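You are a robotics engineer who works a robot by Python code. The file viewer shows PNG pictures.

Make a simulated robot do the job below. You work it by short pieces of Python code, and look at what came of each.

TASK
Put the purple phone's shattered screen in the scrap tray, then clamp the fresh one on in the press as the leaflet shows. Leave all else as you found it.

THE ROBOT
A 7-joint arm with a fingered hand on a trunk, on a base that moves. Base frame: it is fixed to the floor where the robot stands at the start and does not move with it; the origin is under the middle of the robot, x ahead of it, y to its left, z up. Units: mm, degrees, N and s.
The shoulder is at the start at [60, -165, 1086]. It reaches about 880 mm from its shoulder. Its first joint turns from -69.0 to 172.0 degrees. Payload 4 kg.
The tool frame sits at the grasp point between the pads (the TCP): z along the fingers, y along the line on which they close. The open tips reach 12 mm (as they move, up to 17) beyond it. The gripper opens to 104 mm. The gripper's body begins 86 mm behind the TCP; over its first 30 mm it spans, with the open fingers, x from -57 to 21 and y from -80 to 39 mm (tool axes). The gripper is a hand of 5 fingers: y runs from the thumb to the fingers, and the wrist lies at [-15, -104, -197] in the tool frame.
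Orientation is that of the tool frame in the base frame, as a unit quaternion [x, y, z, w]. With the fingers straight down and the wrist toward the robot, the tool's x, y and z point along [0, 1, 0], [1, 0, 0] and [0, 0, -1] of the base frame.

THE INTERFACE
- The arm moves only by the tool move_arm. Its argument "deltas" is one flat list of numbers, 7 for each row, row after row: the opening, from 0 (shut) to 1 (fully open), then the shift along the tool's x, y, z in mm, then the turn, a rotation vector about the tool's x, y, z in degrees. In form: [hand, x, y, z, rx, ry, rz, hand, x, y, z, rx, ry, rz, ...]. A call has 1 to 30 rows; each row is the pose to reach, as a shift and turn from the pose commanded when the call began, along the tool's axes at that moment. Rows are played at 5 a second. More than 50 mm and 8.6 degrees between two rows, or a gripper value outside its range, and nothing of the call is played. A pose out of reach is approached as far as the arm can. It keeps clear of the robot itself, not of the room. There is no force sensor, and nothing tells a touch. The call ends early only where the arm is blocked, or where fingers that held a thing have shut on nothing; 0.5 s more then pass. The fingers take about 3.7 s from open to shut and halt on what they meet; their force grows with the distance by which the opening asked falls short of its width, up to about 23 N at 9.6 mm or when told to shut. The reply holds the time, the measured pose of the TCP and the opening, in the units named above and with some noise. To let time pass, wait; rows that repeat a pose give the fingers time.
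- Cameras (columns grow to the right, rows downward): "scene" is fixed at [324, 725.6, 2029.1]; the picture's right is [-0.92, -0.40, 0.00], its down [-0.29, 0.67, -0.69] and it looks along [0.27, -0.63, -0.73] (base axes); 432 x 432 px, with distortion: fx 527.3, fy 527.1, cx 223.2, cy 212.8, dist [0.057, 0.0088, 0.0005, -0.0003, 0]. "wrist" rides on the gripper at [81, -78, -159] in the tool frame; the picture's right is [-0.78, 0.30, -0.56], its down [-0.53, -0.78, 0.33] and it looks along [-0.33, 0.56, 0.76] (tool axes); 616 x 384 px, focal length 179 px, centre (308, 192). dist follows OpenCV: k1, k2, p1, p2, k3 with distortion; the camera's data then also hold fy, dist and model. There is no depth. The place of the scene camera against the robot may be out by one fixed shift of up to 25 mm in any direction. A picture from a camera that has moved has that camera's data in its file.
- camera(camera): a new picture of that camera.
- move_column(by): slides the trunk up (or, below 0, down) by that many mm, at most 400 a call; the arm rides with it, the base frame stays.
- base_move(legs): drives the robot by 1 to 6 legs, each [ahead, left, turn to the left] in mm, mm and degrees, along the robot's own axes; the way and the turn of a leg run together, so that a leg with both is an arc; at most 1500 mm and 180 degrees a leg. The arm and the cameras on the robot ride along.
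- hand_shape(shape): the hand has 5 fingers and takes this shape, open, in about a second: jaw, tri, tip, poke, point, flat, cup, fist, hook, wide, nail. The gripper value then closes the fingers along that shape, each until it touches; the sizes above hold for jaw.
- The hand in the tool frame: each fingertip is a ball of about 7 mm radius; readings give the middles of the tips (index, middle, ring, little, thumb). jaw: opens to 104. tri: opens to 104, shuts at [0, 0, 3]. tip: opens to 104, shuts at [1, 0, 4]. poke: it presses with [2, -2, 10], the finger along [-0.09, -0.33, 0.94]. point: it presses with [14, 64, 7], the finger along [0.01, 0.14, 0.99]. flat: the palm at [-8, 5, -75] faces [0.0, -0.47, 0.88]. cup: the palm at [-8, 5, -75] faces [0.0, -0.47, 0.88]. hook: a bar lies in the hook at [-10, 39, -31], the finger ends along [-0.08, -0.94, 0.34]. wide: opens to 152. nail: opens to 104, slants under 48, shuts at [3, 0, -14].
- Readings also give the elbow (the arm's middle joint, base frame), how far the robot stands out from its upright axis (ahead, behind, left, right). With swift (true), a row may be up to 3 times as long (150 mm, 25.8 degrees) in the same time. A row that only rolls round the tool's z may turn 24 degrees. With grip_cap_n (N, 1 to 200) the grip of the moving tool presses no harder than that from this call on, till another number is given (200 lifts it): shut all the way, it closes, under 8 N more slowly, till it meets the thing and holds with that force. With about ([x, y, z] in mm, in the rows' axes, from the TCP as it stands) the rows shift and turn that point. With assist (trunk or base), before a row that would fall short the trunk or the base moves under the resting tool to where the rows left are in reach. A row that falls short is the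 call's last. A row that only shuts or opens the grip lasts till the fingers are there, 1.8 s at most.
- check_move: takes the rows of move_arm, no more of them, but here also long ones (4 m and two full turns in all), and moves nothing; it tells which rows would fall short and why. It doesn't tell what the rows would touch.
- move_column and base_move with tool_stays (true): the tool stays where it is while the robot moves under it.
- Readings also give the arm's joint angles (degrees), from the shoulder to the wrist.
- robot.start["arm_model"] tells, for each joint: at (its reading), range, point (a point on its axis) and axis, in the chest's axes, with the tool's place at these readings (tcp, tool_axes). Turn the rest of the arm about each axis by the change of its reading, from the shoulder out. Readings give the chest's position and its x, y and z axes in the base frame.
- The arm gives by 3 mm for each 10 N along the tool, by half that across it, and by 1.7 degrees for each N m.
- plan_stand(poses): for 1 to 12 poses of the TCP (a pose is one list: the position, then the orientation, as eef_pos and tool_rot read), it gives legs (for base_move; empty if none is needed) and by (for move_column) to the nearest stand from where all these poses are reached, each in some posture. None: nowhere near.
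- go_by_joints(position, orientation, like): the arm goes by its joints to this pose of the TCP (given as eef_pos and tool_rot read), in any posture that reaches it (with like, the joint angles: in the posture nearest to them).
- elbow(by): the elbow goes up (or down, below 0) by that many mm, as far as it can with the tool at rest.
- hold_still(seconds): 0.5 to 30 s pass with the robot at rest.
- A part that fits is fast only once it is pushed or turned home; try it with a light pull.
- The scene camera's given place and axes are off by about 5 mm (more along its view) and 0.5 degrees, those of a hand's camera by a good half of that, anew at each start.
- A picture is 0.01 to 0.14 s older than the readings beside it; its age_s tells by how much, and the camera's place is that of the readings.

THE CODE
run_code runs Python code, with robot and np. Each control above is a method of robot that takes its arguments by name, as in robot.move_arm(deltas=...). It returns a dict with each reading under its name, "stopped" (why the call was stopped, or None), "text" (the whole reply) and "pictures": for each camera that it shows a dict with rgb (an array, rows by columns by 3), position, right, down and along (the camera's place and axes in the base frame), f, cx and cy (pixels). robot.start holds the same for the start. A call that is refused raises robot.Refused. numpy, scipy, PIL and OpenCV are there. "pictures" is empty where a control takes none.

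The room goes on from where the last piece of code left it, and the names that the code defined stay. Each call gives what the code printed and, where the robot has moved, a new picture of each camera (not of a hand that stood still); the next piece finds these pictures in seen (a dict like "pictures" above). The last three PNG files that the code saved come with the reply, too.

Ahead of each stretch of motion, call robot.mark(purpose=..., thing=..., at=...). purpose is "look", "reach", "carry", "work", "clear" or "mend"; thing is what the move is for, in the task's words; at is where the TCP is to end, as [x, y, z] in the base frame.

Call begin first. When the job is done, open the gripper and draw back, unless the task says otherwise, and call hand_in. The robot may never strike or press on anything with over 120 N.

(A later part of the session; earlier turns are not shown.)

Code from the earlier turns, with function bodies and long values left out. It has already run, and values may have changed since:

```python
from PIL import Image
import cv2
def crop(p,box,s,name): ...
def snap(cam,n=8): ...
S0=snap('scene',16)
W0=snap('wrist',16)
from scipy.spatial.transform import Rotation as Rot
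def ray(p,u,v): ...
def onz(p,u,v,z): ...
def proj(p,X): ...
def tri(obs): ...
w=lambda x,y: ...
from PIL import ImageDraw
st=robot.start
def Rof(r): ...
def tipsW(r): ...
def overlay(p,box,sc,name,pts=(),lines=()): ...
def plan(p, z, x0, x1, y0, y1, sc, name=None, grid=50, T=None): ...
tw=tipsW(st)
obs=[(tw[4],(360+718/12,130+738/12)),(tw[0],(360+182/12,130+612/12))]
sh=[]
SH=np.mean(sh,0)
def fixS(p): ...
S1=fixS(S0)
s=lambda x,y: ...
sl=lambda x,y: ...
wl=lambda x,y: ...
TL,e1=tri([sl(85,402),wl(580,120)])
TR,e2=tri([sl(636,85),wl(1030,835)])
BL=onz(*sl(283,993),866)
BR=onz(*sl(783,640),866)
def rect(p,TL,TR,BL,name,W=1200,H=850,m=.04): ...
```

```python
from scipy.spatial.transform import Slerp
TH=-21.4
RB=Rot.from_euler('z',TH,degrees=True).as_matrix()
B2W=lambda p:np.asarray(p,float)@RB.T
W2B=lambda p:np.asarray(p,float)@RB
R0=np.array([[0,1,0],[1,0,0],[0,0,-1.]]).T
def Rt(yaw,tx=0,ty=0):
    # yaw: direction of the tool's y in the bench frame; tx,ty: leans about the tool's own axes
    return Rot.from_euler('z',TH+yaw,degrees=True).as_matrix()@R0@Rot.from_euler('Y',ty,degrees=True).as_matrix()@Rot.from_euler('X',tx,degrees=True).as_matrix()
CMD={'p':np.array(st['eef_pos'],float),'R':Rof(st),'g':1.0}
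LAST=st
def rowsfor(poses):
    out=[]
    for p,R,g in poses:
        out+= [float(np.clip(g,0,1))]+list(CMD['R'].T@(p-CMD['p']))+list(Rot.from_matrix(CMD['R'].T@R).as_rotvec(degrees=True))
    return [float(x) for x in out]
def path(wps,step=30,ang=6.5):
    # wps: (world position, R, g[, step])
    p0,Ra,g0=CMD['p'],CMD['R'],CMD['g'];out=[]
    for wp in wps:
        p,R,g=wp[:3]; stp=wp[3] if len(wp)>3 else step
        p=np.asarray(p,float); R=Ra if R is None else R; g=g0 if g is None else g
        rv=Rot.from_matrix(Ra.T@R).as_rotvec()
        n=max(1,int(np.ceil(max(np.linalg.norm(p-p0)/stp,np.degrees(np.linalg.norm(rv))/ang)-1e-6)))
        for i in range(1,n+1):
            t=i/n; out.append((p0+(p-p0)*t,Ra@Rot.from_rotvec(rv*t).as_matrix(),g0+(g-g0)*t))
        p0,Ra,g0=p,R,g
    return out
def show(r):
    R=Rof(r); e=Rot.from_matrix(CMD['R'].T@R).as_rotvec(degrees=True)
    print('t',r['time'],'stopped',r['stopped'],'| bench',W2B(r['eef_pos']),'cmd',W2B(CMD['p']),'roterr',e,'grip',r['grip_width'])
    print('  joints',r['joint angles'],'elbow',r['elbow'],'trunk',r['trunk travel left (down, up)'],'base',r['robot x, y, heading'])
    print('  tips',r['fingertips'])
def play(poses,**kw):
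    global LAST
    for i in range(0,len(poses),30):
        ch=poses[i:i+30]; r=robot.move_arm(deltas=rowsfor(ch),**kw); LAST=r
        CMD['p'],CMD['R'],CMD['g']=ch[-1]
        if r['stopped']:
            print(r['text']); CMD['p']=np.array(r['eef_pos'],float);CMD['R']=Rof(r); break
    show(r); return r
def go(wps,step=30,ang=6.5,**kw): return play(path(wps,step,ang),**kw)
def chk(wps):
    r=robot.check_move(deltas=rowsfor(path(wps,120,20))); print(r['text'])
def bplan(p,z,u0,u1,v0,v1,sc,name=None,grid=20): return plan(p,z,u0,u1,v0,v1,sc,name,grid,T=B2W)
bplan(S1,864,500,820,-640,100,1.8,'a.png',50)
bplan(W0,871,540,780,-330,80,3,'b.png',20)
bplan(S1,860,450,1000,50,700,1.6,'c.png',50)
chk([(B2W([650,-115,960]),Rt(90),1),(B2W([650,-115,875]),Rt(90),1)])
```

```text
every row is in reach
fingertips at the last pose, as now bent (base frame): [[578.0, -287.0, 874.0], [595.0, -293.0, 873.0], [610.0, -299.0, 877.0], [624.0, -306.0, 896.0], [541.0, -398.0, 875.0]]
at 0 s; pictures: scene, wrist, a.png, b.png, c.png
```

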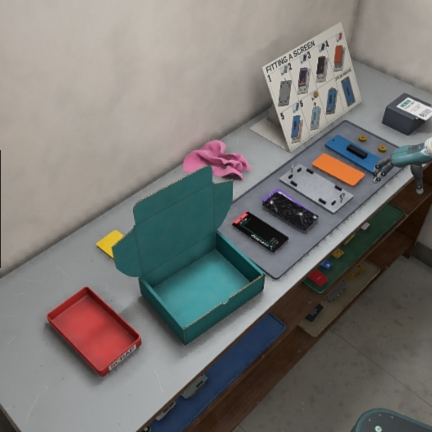

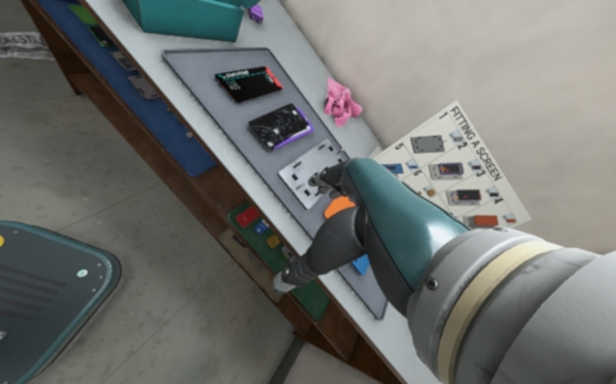

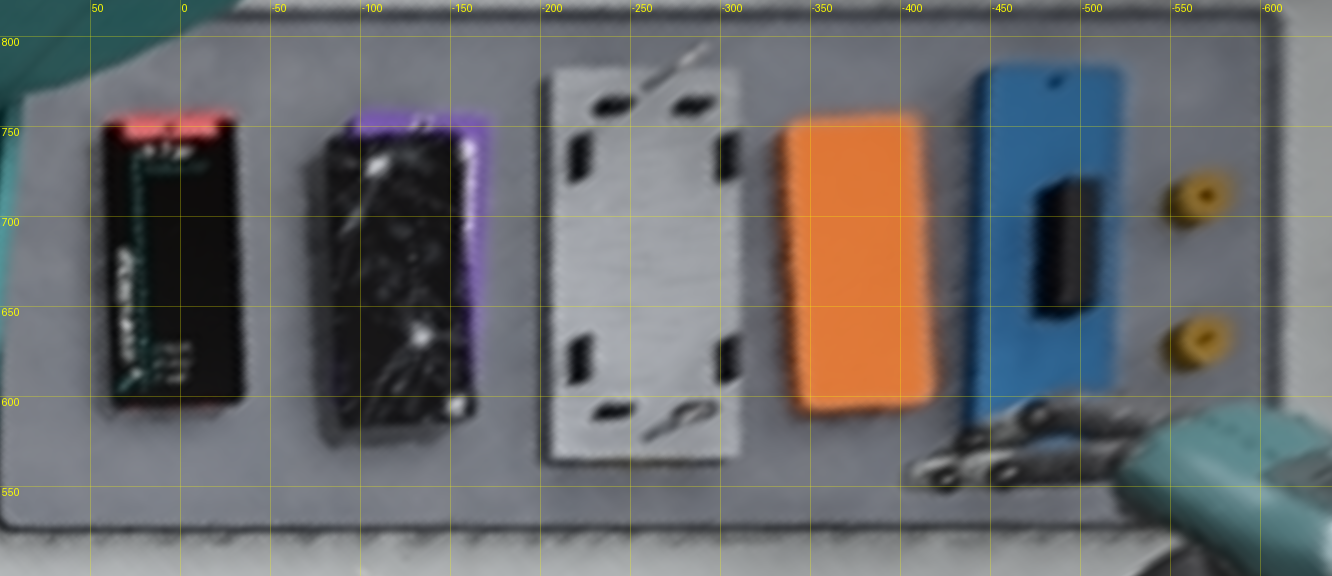

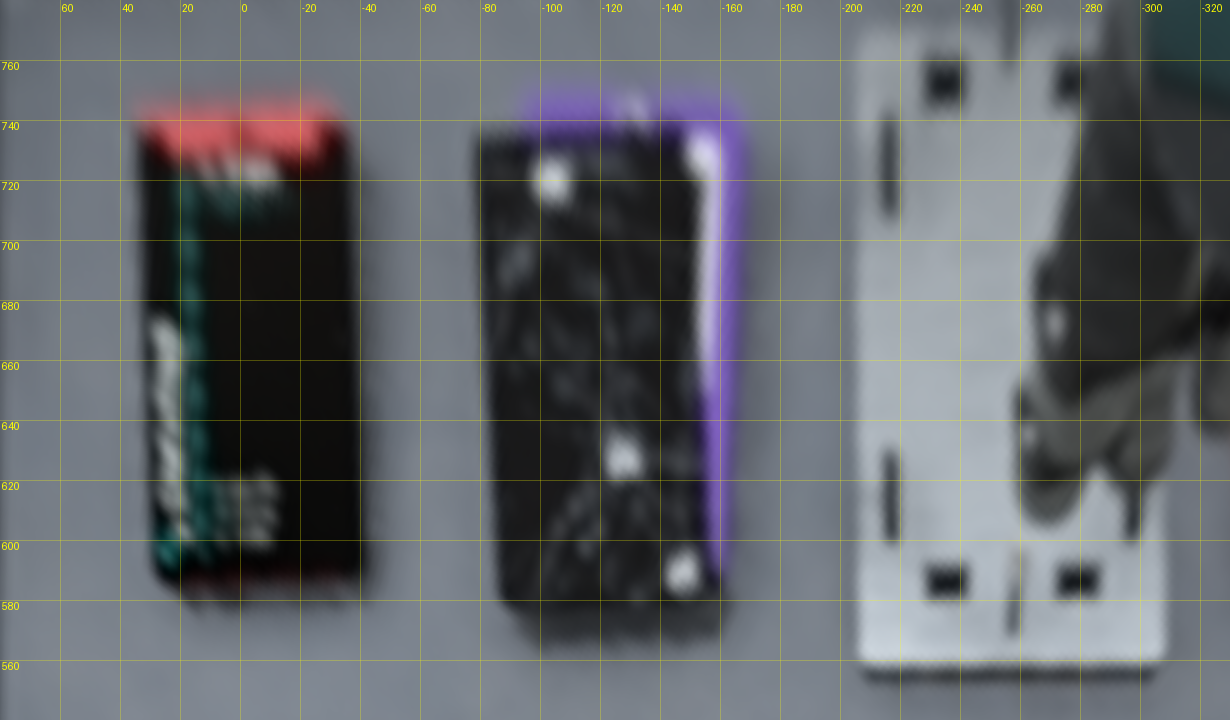

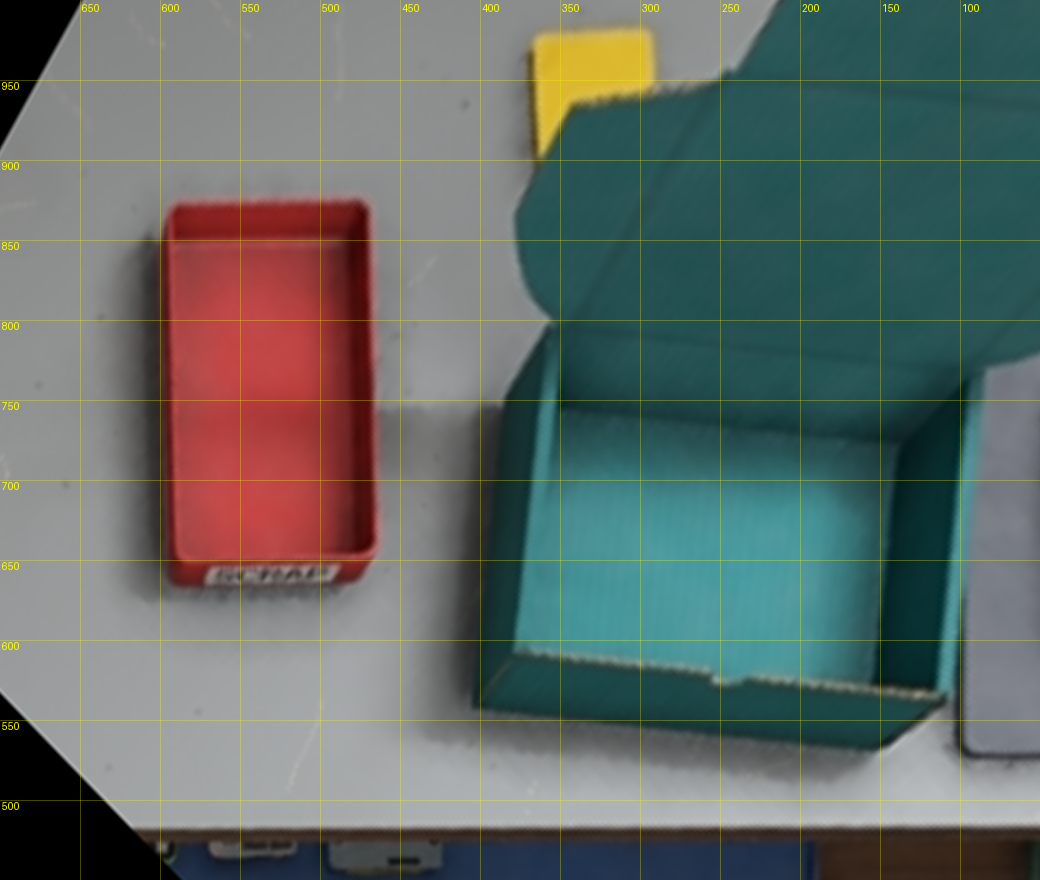

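```python
def mark(purpose,thing,b): robot.mark(purpose=purpose,thing=thing,at=[float(x) for x in B2W(b)])
mark('reach','shattered screen',[655,-119,878])
r=go([(B2W([652,-119,925]),Rt(92),0.9)],step=30,ang=7)
W1=snap('wrist',12);Sa=fixS(snap('scene',8))
crop(W1,(0,0,616,384),2.2,'a.png')
bplan(W1,871,540,800,-330,80,3,'b.png',20)
crop(W1,(200,80,420,280),5.5,'c.png')
```

```text
t 3.4 stopped None | bench [ 650.2 -118.2  925.3] cmd [ 652. -119.  925.] roterr [-0.  -0.2  0.1] grip 90.4
  joints [-56.7, 120.4, 44.1, 72.4, 146.8, -67.5, -76.9] elbow [223.5, -450.6, 1171.1] trunk [-581.0, 329.0] base [0.3, -1.3, 0.2]
  tips [[6.4, 52.6, 4.8], [-11.3, 53.5, 4.3], [-26.7, 54.1, 0.0], [-43.3, 53.7, -17.3], [-0.5, -55.1, 1.9]]
at 3 s; pictures: scene, wrist, a.png, b.png, c.png
```

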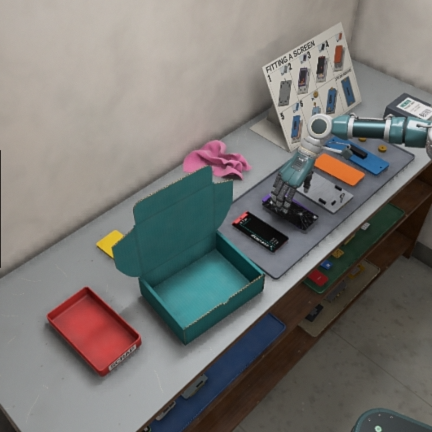

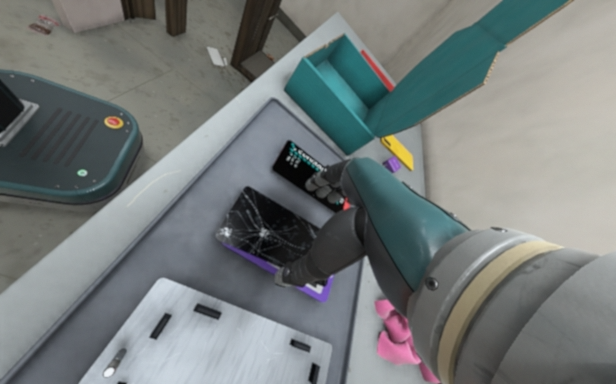

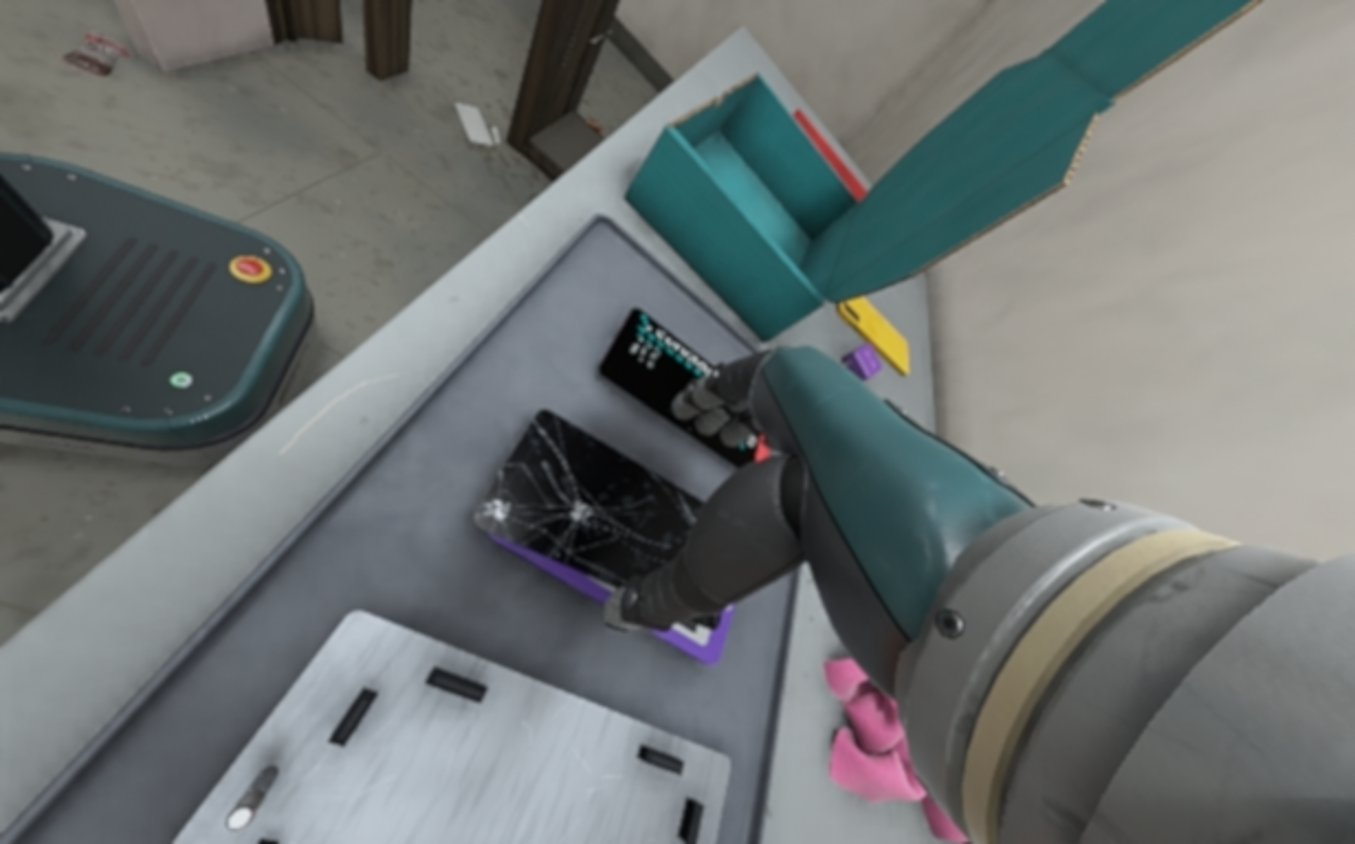

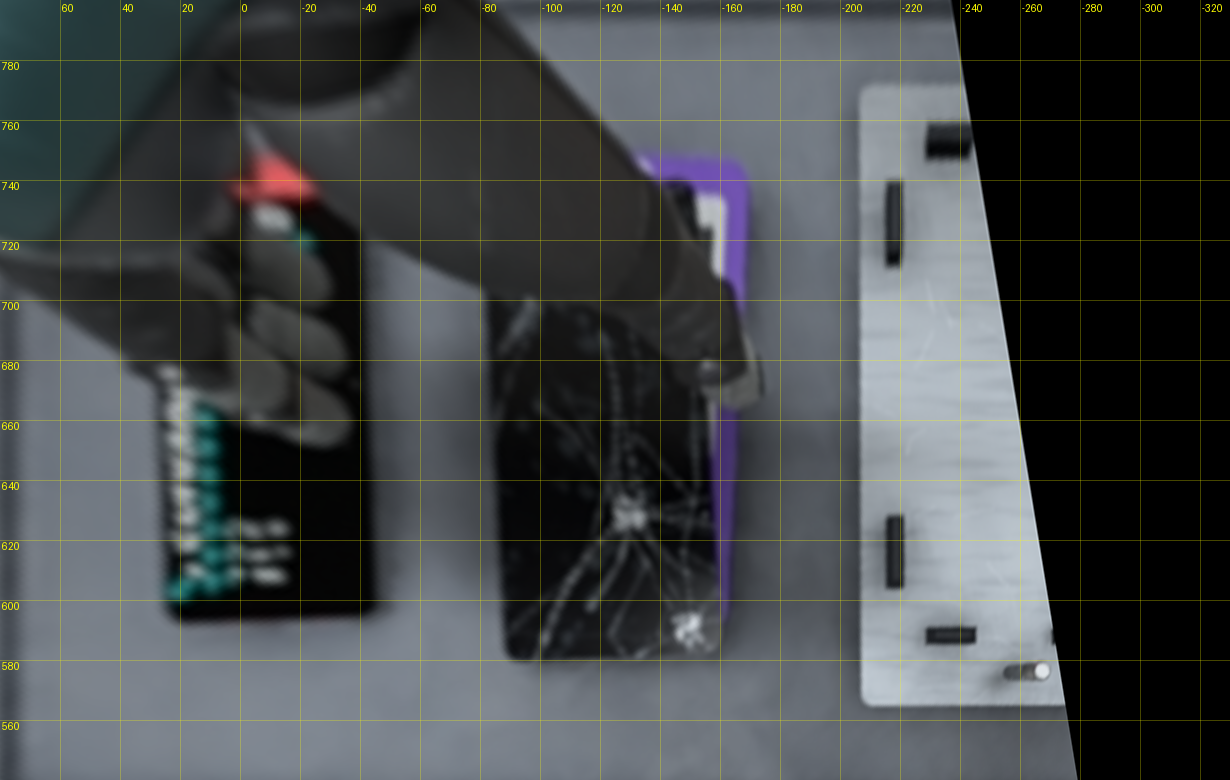

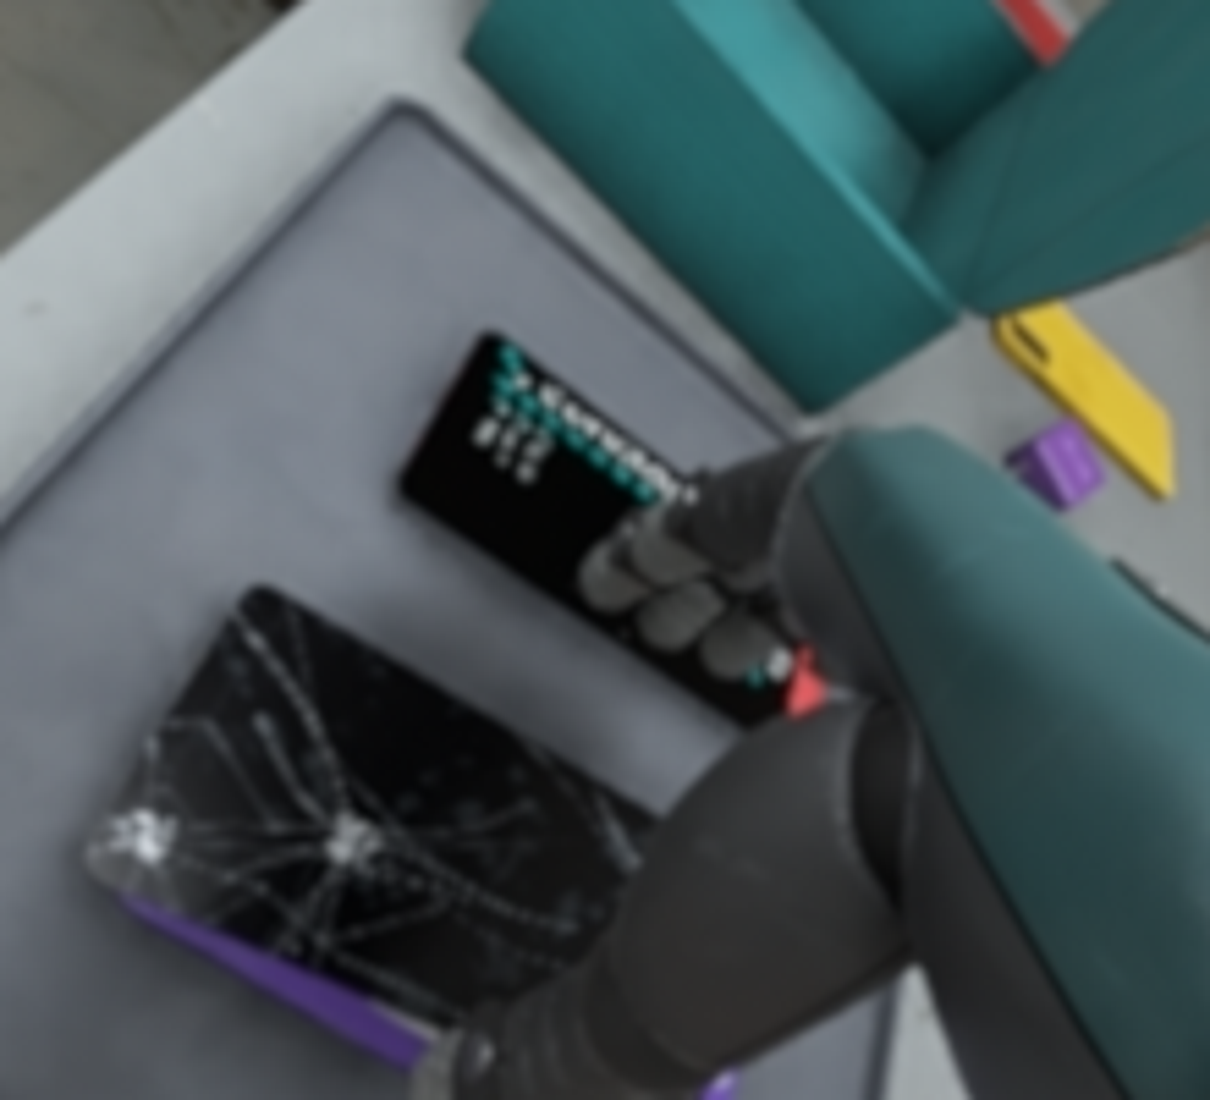

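```python
def gam(p,g=0.6):
    q=dict(p); q['f32']=255*(p['f32']/255)**g; q['rgb']=q['f32'].astype(np.uint8); return q
crop(gam(W1),(205,175,345,310),9,'a.png')
crop(gam(W0),(205,55,325,165),10,'b.png')
overlay(gam(W1),(260,150,360,300),8,'c.png',tipsW(r))
print(W2B(W1['position']),W2B(W0['position']))
```

```text
[ 572.  -198.6 1083.8] [ 334.7 -236.7 1175.3]
at 3 s; pictures: a.png, b.png, c.png
```

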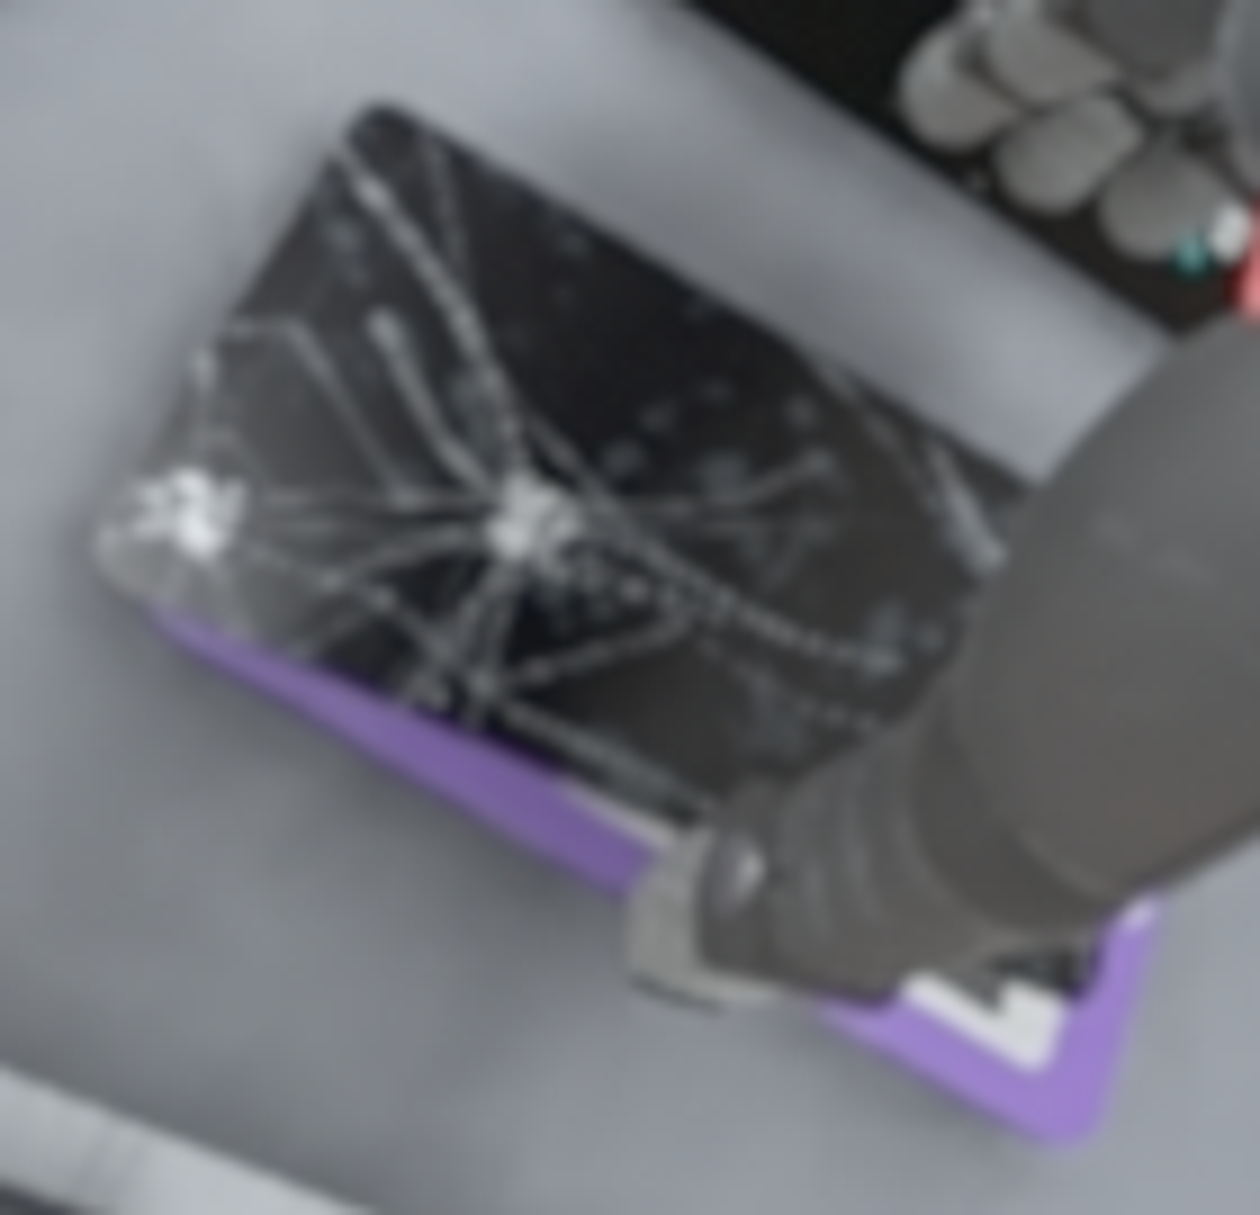

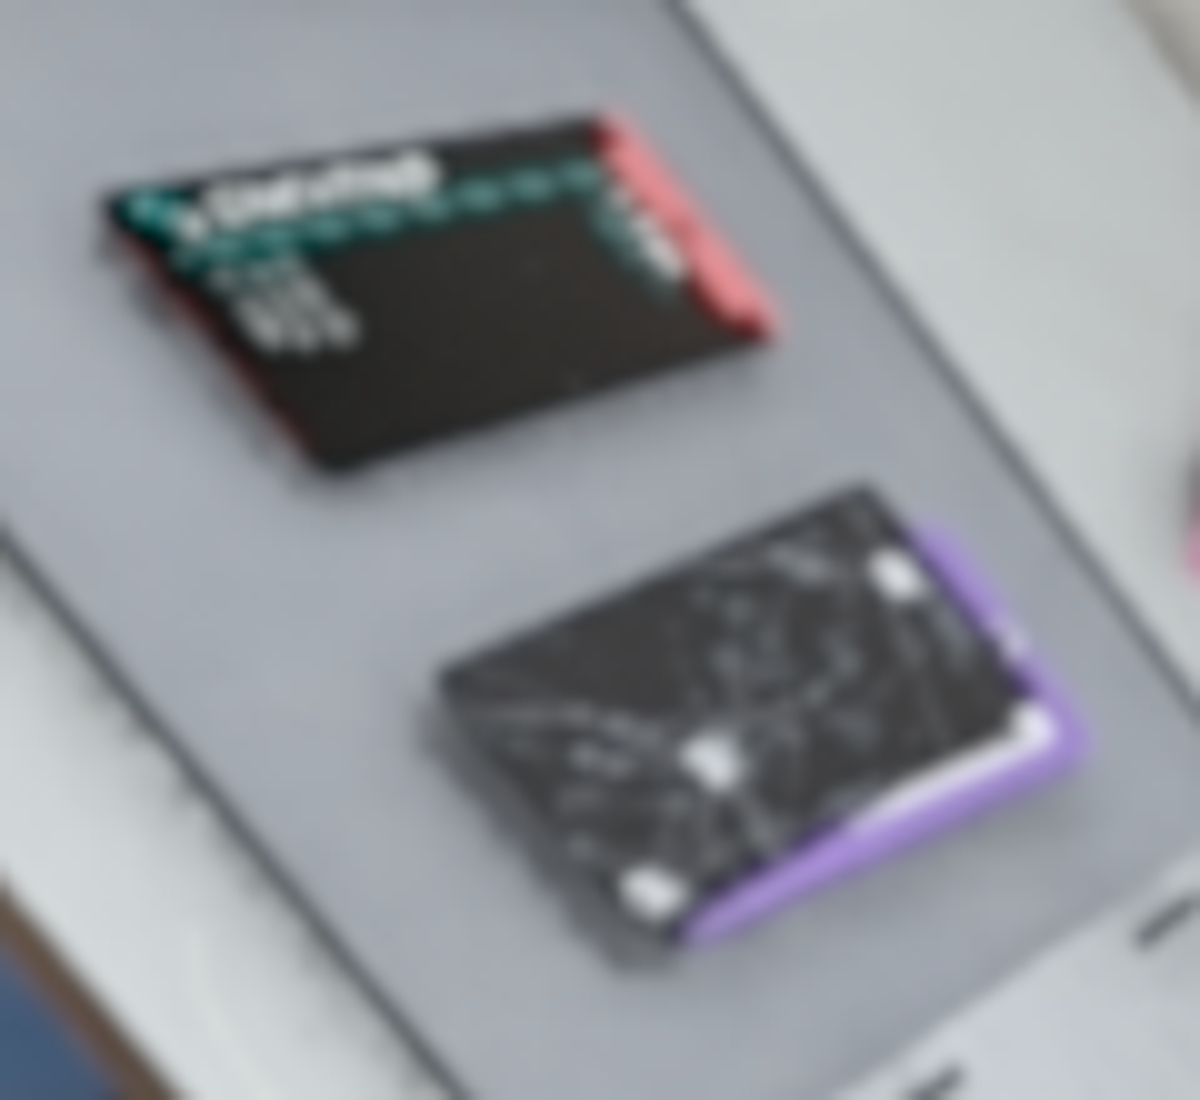

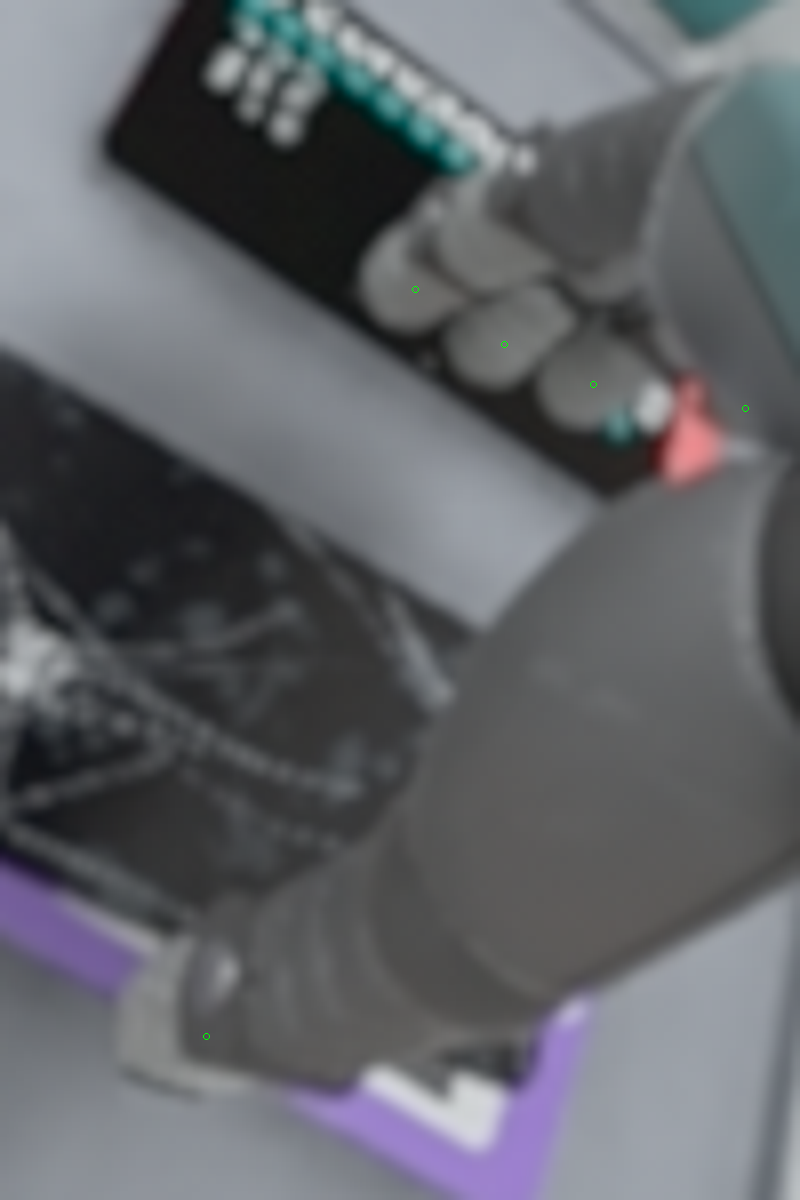

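```python
import time
from scipy.ndimage import map_coordinates, gaussian_filter1d
from scipy.optimize import least_squares
r1=r
for p,rr in((W0,st),(W1,r1)):
    R=Rof(rr); print(R.T@(p['position']-rr['eef_pos']), np.array2string(R.T@np.c_[p['right'],p['down'],p['along']],precision=4))
def corr(p,c):
    # c: shift (camera axes, mm) and turn (camera axes, deg)
    q=dict(p); C=np.c_[p['right'],p['down'],p['along']]
    q['position']=p['position']+C@c[:3]; C=C@Rot.from_rotvec(c[3:6],degrees=True).as_matrix()
    q['right'],q['down'],q['along']=C.T; return q
def edgepts(p,A,B,sign=0,n=14,rad=2.5,ch=None):
    # A,B bench points; sign: +1 brighter toward the left of A->B seen from above
    A=np.array(A,float);B=np.array(B,float); t=np.linspace(0,1,n)[:,None]; X=A+(B-A)*t
    d=(B-A)/np.linalg.norm(B-A); nl=np.array([-d[1],d[0],0])
    uv=proj(p,B2W(X)); tg=proj(p,B2W(X+d))-uv; tg/=np.linalg.norm(tg,axis=1)[:,None]
    nn=np.c_[-tg[:,1],tg[:,0]]; nn*=np.sign(((proj(p,B2W(X+nl))-uv)*nn).sum(1))[:,None]
    img=p['f32'].mean(2) if ch is None else p['f32']@np.array(ch,float)
    s_=np.arange(-rad-1,rad+1.01,.1);out=[]
    for a,b,c in zip(uv,nn,tg):
        pr=np.mean([map_coordinates(img,[(a[1]+s_*b[1]+k*c[1])-.5,(a[0]+s_*b[0]+k*c[0])-.5],order=3,mode='nearest') for k in(-1,0,1)],0)
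        g=gaussian_filter1d(pr,4,order=1); g=np.abs(g) if sign==0 else g*sign
        i=10+np.argmax(g[10:-10])
        if 10<i<len(g)-11: out.append(a+b*s_[i])
    return np.array(out)
def sheet(ims,name):
    W=sum(i.width for i in ims);H=max(i.height for i in ims);o=Image.new('RGB',(W,H));x=0
    for i in ims:o.paste(i,(x,0));x+=i.width
    o.save(name)
sheet([bplan(gam(p,.7),864,560,790,-60,60,4,None,20) for p in (W0,W1,S1)],'a.png')
sheet([bplan(gam(p,.7),871,550,780,-185,-65,4,None,20) for p in (W0,W1,S1)],'b.png')
sheet([bplan(p,865,550,800,-320,-195,4,None,20) for p in (W0,W1,S1)],'c.png')
```

```text
[  81.9  -78.4 -160.4] [[-0.7752 -0.5365 -0.3336]
 [ 0.2976 -0.7758  0.5563]
 [-0.5572  0.332   0.7611]]
[  80.2  -77.6 -158.9] [[-0.7763 -0.5349 -0.3336]
 [ 0.2965 -0.7768  0.5556]
 [-0.5562  0.3324  0.7616]]
at 3 s; pictures: a.png, b.png, c.png
```

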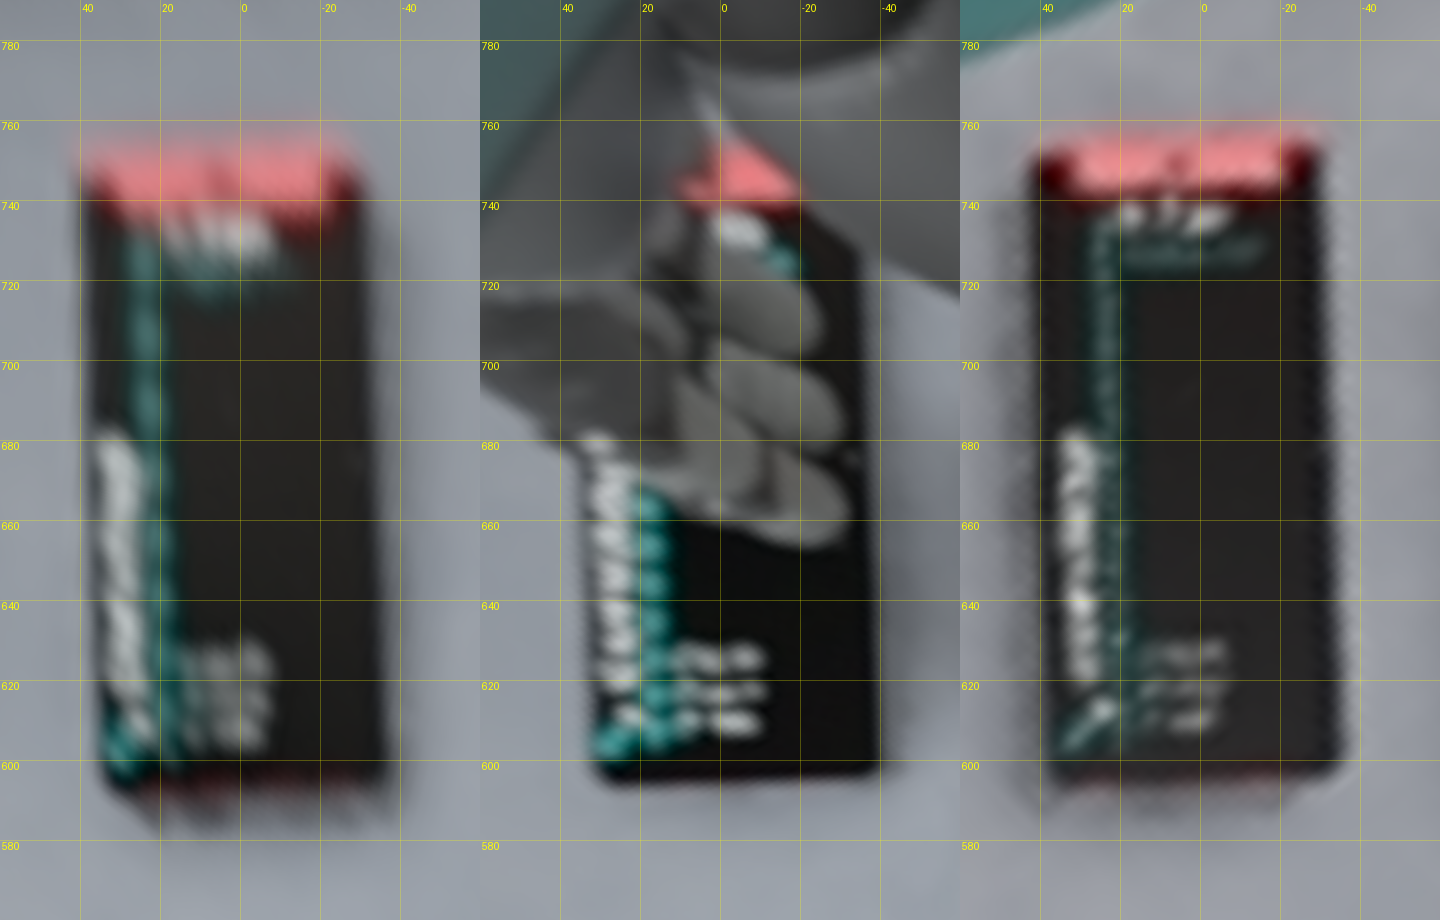

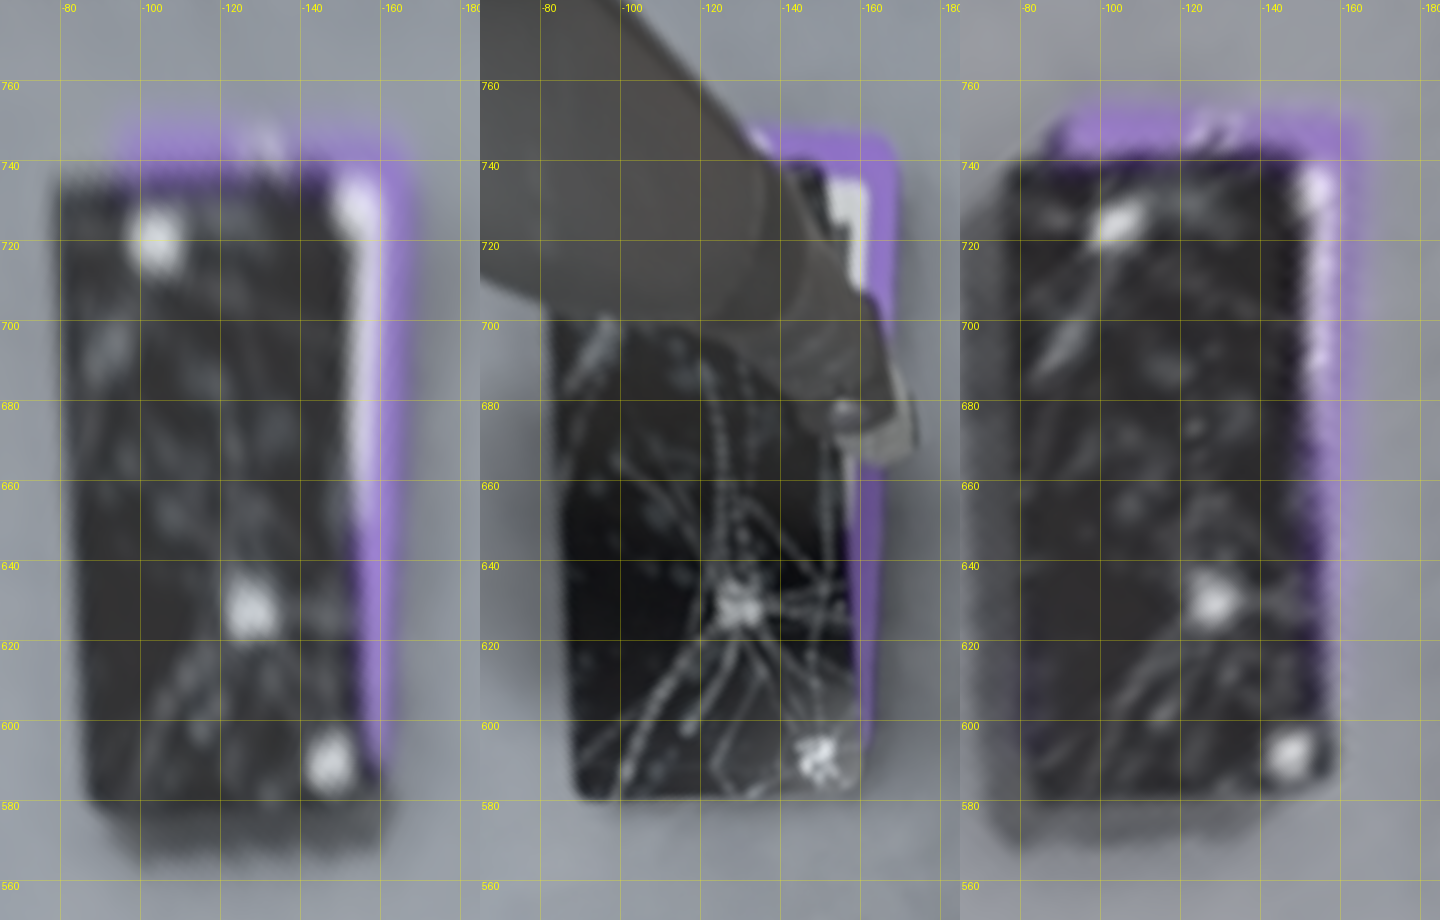

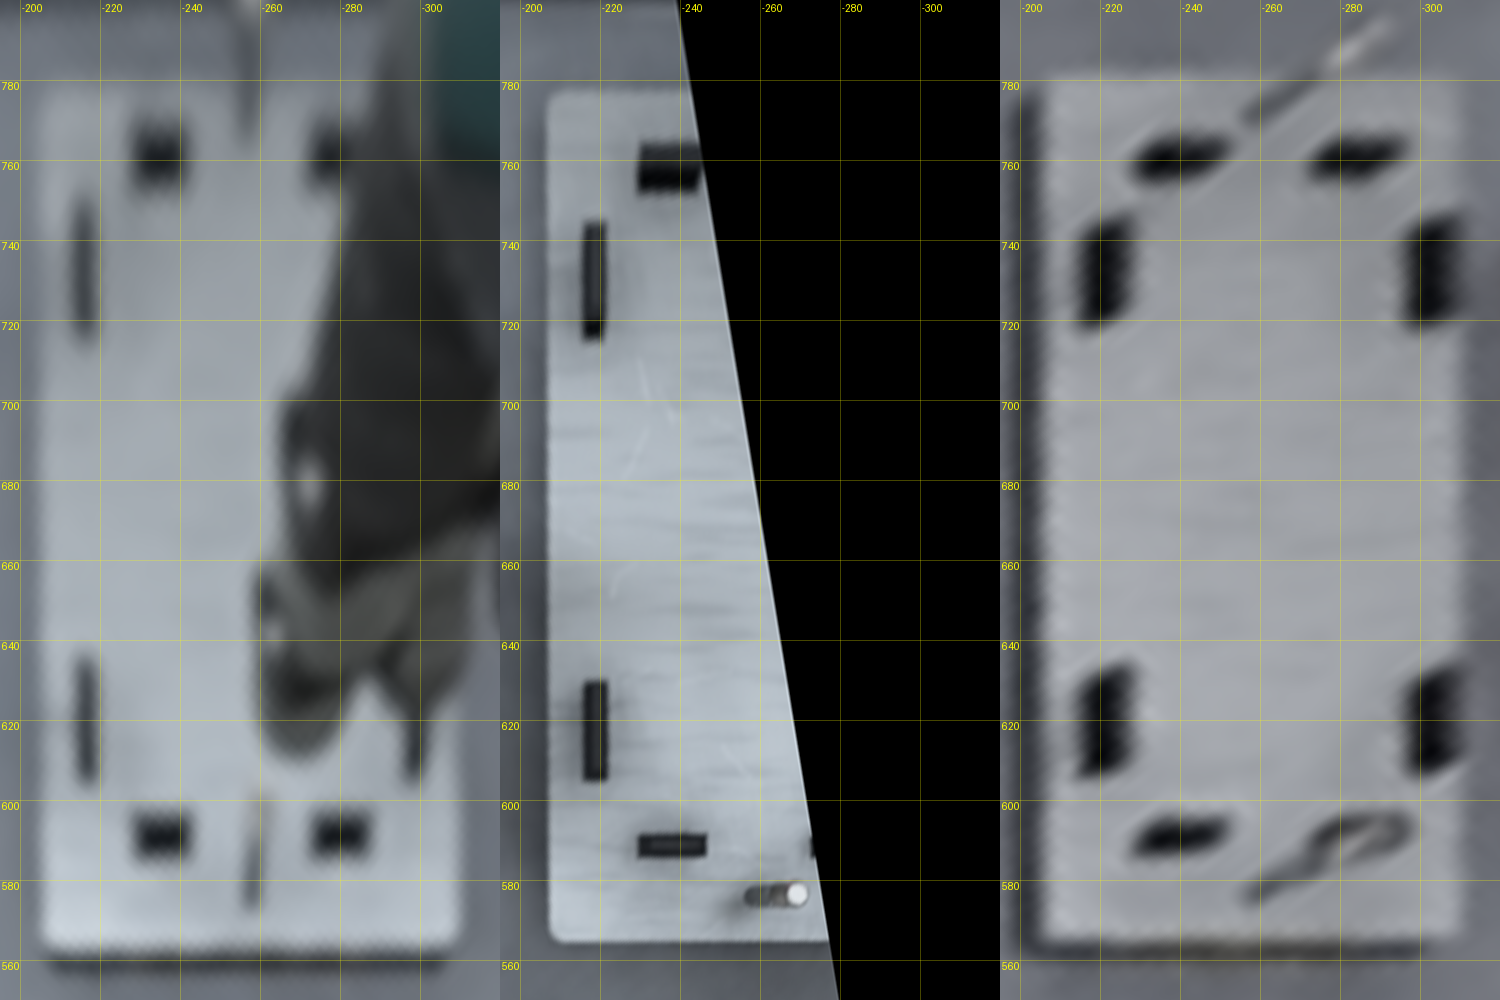

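```python
V={'W0':W0,'W1':W1,'S':S1}
OBS=[]  # (point, view, pixel, sigma)
def addp(name,z,sig=.35,**kw):
    for k,(u,v) in kw.items(): OBS.append((name,k,proj(V[k],B2W([u,v,z]))[0],sig))
addp('imp2',871,W0=(627.2,-127.7),W1=(628.3,-129.5),S=(629.3,-128.6))
addp('imp3',871,W0=(589.5,-147.2),W1=(590.5,-149.0),S=(591.8,-147.7))
addp('imp1',871,W0=(720,-103.8),S=(724,-104.3))
addp('crk',871,.5,W0=(597.5,-115),W1=(598.5,-117.2),S=(601,-115.3))
addp('b_nl',865,W0=(563.2,-205.5),W1=(565,-207),S=(566,-205.5))
addp('b_fl',865,.5,W0=(778,-205.5),W1=(777.5,-206.8),S=(781.5,-205.5))
addp('b_nr',865,W0=(563.2,-310),S=(566,-311))
addp('peg1',865,W0=(620.3,-216.4),W1=(617.5,-218.8),S=(620,-221.5))
addp('peg2',865,W0=(732.5,-215.8),W1=(730,-218.5),S=(732,-221.3))
addp('peg3',865,W0=(591,-235.3),W1=(588.8,-238),S=(591.3,-240.3))
addp('peg4',865,W0=(760.8,-234.8),W1=(758.3,-238),S=(760.3,-240.3))
addp('f_txt',864,.5,W0=(617,-1.8),W1=(617.3,-5),S=(618.5,-1))
addp('f_end',864,.5,W0=(681,32.5),W1=(681,31),S=(681.5,31.3))
addp('f_hole',864,.5,W0=(745,5),S=(749,5.5))
addp('f_dot',864,.5,W0=(609,24.5),W1=(610.5,22.5),S=(612.5,24))
TIP=[(np.array([6.2,52.6,4.3]),(260+408/8,150+285/8),.6),(np.array([-11.2,53.3,4.2]),(260+494/8,150+343/8),.6),(np.array([-27.4,54,0.3]),(260+586/8,150+385/8),.6),(np.array([0,-54.3,2.3]),(260+185/8,150+1030/8),1.2)]
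CT=np.array([[-0.7757,-0.5357,-0.3336],[0.297,-0.7763,0.556],[-0.5567,0.3322,0.7613]]); CT=Rot.from_matrix(CT).as_matrix(); PT=np.array([81,-78,-159.3])
camT={'position':PT,'right':CT[:,0],'down':CT[:,1],'along':CT[:,2],'f':178.9,'cx':308.,'cy':192.}
def solveBA(verbose=True):
    global CW,CS,PTS
    names=sorted({o[0] for o in OBS}); wv=sorted({o[1] for o in OBS if o[1]!='S'})
    X0=[tri([(V[k],*px) for n,k,px,_ in OBS if n==nm])[0] for nm in names]
    def res(x):
        cw,cs=x[:6],x[6:12]; dv=x[12:12+6*len(wv)].reshape(-1,6); X=x[12+6*len(wv):].reshape(-1,3)
        cam={k:corr(V[k],cw+dv[i]) for i,k in enumerate(wv)}; cam['S']=corr(V['S'],cs)
        R=[(proj(cam[k],X[names.index(n)])[0]-px)/sg for n,k,px,sg in OBS]
        ct=corr(camT,cw); R+=[(proj(ct,t)[0]-px)/sg for t,px,sg in TIP]
        R+=[cw[:3]/2,cw[3:]/.25,cs[:3]/12,cs[3:]/.4,dv[:,:3].ravel()/.3,dv[:,3:].ravel()/.05]
        return np.concatenate(R)
    so=least_squares(res,np.r_[np.zeros(12+6*len(wv)),np.ravel(X0)])
    CW,CS=so.x[:6],so.x[6:12]; sd=np.sqrt(np.diag(np.linalg.inv(so.jac.T@so.jac)))
    PTS=dict(zip(names,W2B(so.x[12+6*len(wv):].reshape(-1,3))))
    print('chi2',2*so.cost,len(so.fun)-len(so.x),'CW',np.round(CW,2).tolist(),np.round(sd[:6],2).tolist(),'CS',np.round(CS,2).tolist())
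    if verbose:
        for i,n in enumerate(names): print(n,PTS[n],sd[12+6*len(wv)+3*i:][:3])
    return so
so=solveBA()
```

```text
chi2 7.25522134423143 47 CW [1.97, 0.62, 0.75, 0.0, -0.01, -0.01] [0.75, 0.77, 1.05, 0.16, 0.16, 0.17] CS [-1.73, 0.78, -0.34, 0.0, 0.03, 0.03]
b_fl [ 782.6 -206.4  862.2] [2.4 1.3 2.6]
b_nl [ 567.  -206.6  861.9] [0.9 0.6 1.7]
b_nr [ 567.2 -312.6  861.7] [1.6 1.7 2.7]
crk [ 601.  -115.7  868.8] [1.1 0.8 1.9]
f_dot [612.7  24.8 862.3] [1.2 1.2 1.9]
f_end [683.   31.8 863.5] [1.6 1.3 1.9]
f_hole [750.1   5.5 861.7] [2.2 1.4 2.3]
f_txt [620.1  -1.7 861.5] [1.3 1.1 1.9]
imp1 [ 724.9 -104.4  868.8] [1.8 1.1 2. ]
imp2 [ 630.8 -128.4  869.2] [1.1 0.6 1.8]
imp3 [ 592.8 -148.   868.9] [0.9 0.6 1.7]
peg1 [ 619.1 -218.1  867.6] [1.1 0.7 1.9]
peg2 [ 730.3 -217.7  867.8] [1.7 1.1 2.2]
peg3 [ 590.7 -237.2  867. ] [1.  0.7 1.8]
peg4 [ 758.5 -237.   867.6] [1.9 1.3 2.3]
at 3 s; pictures: none, as the robot has not moved
```

```python
C={k:corr(V[k],CS if k=='S' else CW) for k in V}
def edge(k,A,B,z,sign=0,ch=None,n=14,rad=2.5,lab=''):
    p=C[k] if isinstance(k,str) else k
    uv=edgepts(p,[*A,z],[*B,z],sign,n,rad,ch)
    if len(uv)<3: print(lab,'none'); return
    X=np.array([W2B(onz(p,*a,z)) for a in uv]); al=0 if abs(A[0]-B[0])>abs(A[1]-B[1]) else 1
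    mid=(A[al]+B[al])/2; k_=np.ones(len(X),bool)
    for _ in range(3):
        c=np.polyfit(X[k_,al]-mid,X[k_,1-al],1); e=X[:,1-al]-np.polyval(c,X[:,al]-mid); k_=np.abs(e)<max(.3,2*e[k_].std())
    o=W2B(p['position']); 
    print(f"{lab:14s}{k if isinstance(k,str) else '':4s} at {'uv'[al]}={mid:.0f}: {'vu'[al]}={c[1]:.1f} yaw={np.degrees(np.arctan(c[0]))*(1 if al==0 else -1):.1f} rms={e[k_].std():.2f} n={k_.sum()} d/dz={(o[1-al]-c[1])/(o[2]-z):.2f}")
    return c
for k in C:
    edge(k,(605,36),(665,38),862,1,ch=(.2,0,0),lab='fresh left')
    edge(k,(605,-37),(665,-35),862,-1,lab='fresh right')
    edge(k,(596,28),(598,-30),862,-1,lab='fresh near')
    edge(k,(595,-85),(695,-80),869,1,lab='broken left')
    edge(k,(610,-158),(660,-155),869,-1,ch=(0,0,1),lab='broken right')
    edge(k,(582,-92),(584,-125),869,-1,lab='broken near')
    edge(k,(610,-161),(660,-164),865,1,ch=(0,-1,1),lab='phone right')
    edge(k,(706,-167),(745,-169),865,1,ch=(0,-1,1),lab='phone right')
    edge(k,(755,-140),(754,-162),865,-1,ch=(0,-1,1),lab='phone far')
    print()
sheet([bplan(gam(C[k],.7),856,490,830,0,130,3.4,None,20) for k in C],'a.png')
sheet([bplan(gam(C[k],.7),856,490,830,-200,-70,3.4,None,20) for k in C],'b.png')
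```

```text
fresh left    W0   at u=635: v=37.4 yaw=3.1 rms=0.29 n=14 d/dz=-0.88
fresh right   W0   at u=635: v=-36.5 yaw=2.3 rms=0.10 n=14 d/dz=-0.64
fresh near    W0   at v=-1: u=594.7 yaw=1.8 rms=0.31 n=14 d/dz=-0.82
broken left   W0   at u=645: v=-83.4 yaw=3.3 rms=0.17 n=14 d/dz=-0.51
broken right  W0   at u=635: v=-156.4 yaw=2.7 rms=0.27 n=14 d/dz=-0.27
broken near   W0   at v=-108: u=578.8 yaw=4.1 rms=0.66 n=13 d/dz=-0.79
phone right   W0   at u=635: v=-164.1 yaw=-2.0 rms=0.20 n=14 d/dz=-0.24
phone right   W0   at u=726: v=-168.7 yaw=-2.3 rms=0.11 n=12 d/dz=-0.22
phone far     W0   at v=-151: u=757.5 yaw=-8.8 rms=0.27 n=14 d/dz=-1.36

fresh left    W1   at u=635: v=37.1 yaw=3.4 rms=0.20 n=11 d/dz=-1.06
fresh right   W1   at u=635: v=-37.0 yaw=2.2 rms=0.06 n=14 d/dz=-0.72
fresh near    W1   at v=-1: u=596.3 yaw=2.0 rms=0.05 n=14 d/dz=-0.10
broken left   W1   at u=645: v=-83.2 yaw=3.2 rms=0.11 n=12 d/dz=-0.53
broken right  W1   at u=635: v=-156.8 yaw=3.8 rms=0.14 n=14 d/dz=-0.19
broken near   W1   at v=-108: u=582.4 yaw=2.4 rms=0.12 n=13 d/dz=-0.04
phone right   W1   at u=635: v=-163.0 yaw=-2.8 rms=0.06 n=14 d/dz=-0.16
phone right   W1   at u=726: v=-167.6 yaw=-2.1 rms=0.15 n=14 d/dz=-0.14
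phone far     W1   at v=-151: u=754.7 yaw=-3.1 rms=0.08 n=14 d/dz=-0.82

fresh left    S    at u=635: v=39.9 yaw=2.3 rms=0.19 n=10 d/dz=0.66
fresh right   S    at u=635: v=-35.1 yaw=2.2 rms=0.18 n=14 d/dz=0.73
fresh near    S    at v=-1: u=595.0 yaw=2.6 rms=0.24 n=14 d/dz=-0.49
broken left   S    at u=645: v=-78.9 yaw=2.1 rms=0.32 n=11 d/dz=0.77
broken right  S    at u=635: v=-155.9 yaw=2.4 rms=0.22 n=14 d/dz=0.84
broken near   S    at v=-108: u=580.8 yaw=3.9 rms=0.25 n=14 d/dz=-0.48
phone right   S    at u=635: v=-167.0 yaw=-0.2 rms=0.14 n=13 d/dz=0.84
phone right   S    at u=726: v=-170.6 yaw=-2.7 rms=0.10 n=12 d/dz=0.85
phone far     S    at v=-151: u=756.4 yaw=-5.6 rms=0.19 n=14 d/dz=-0.63
at 3 s; pictures: a.png, b.png
```

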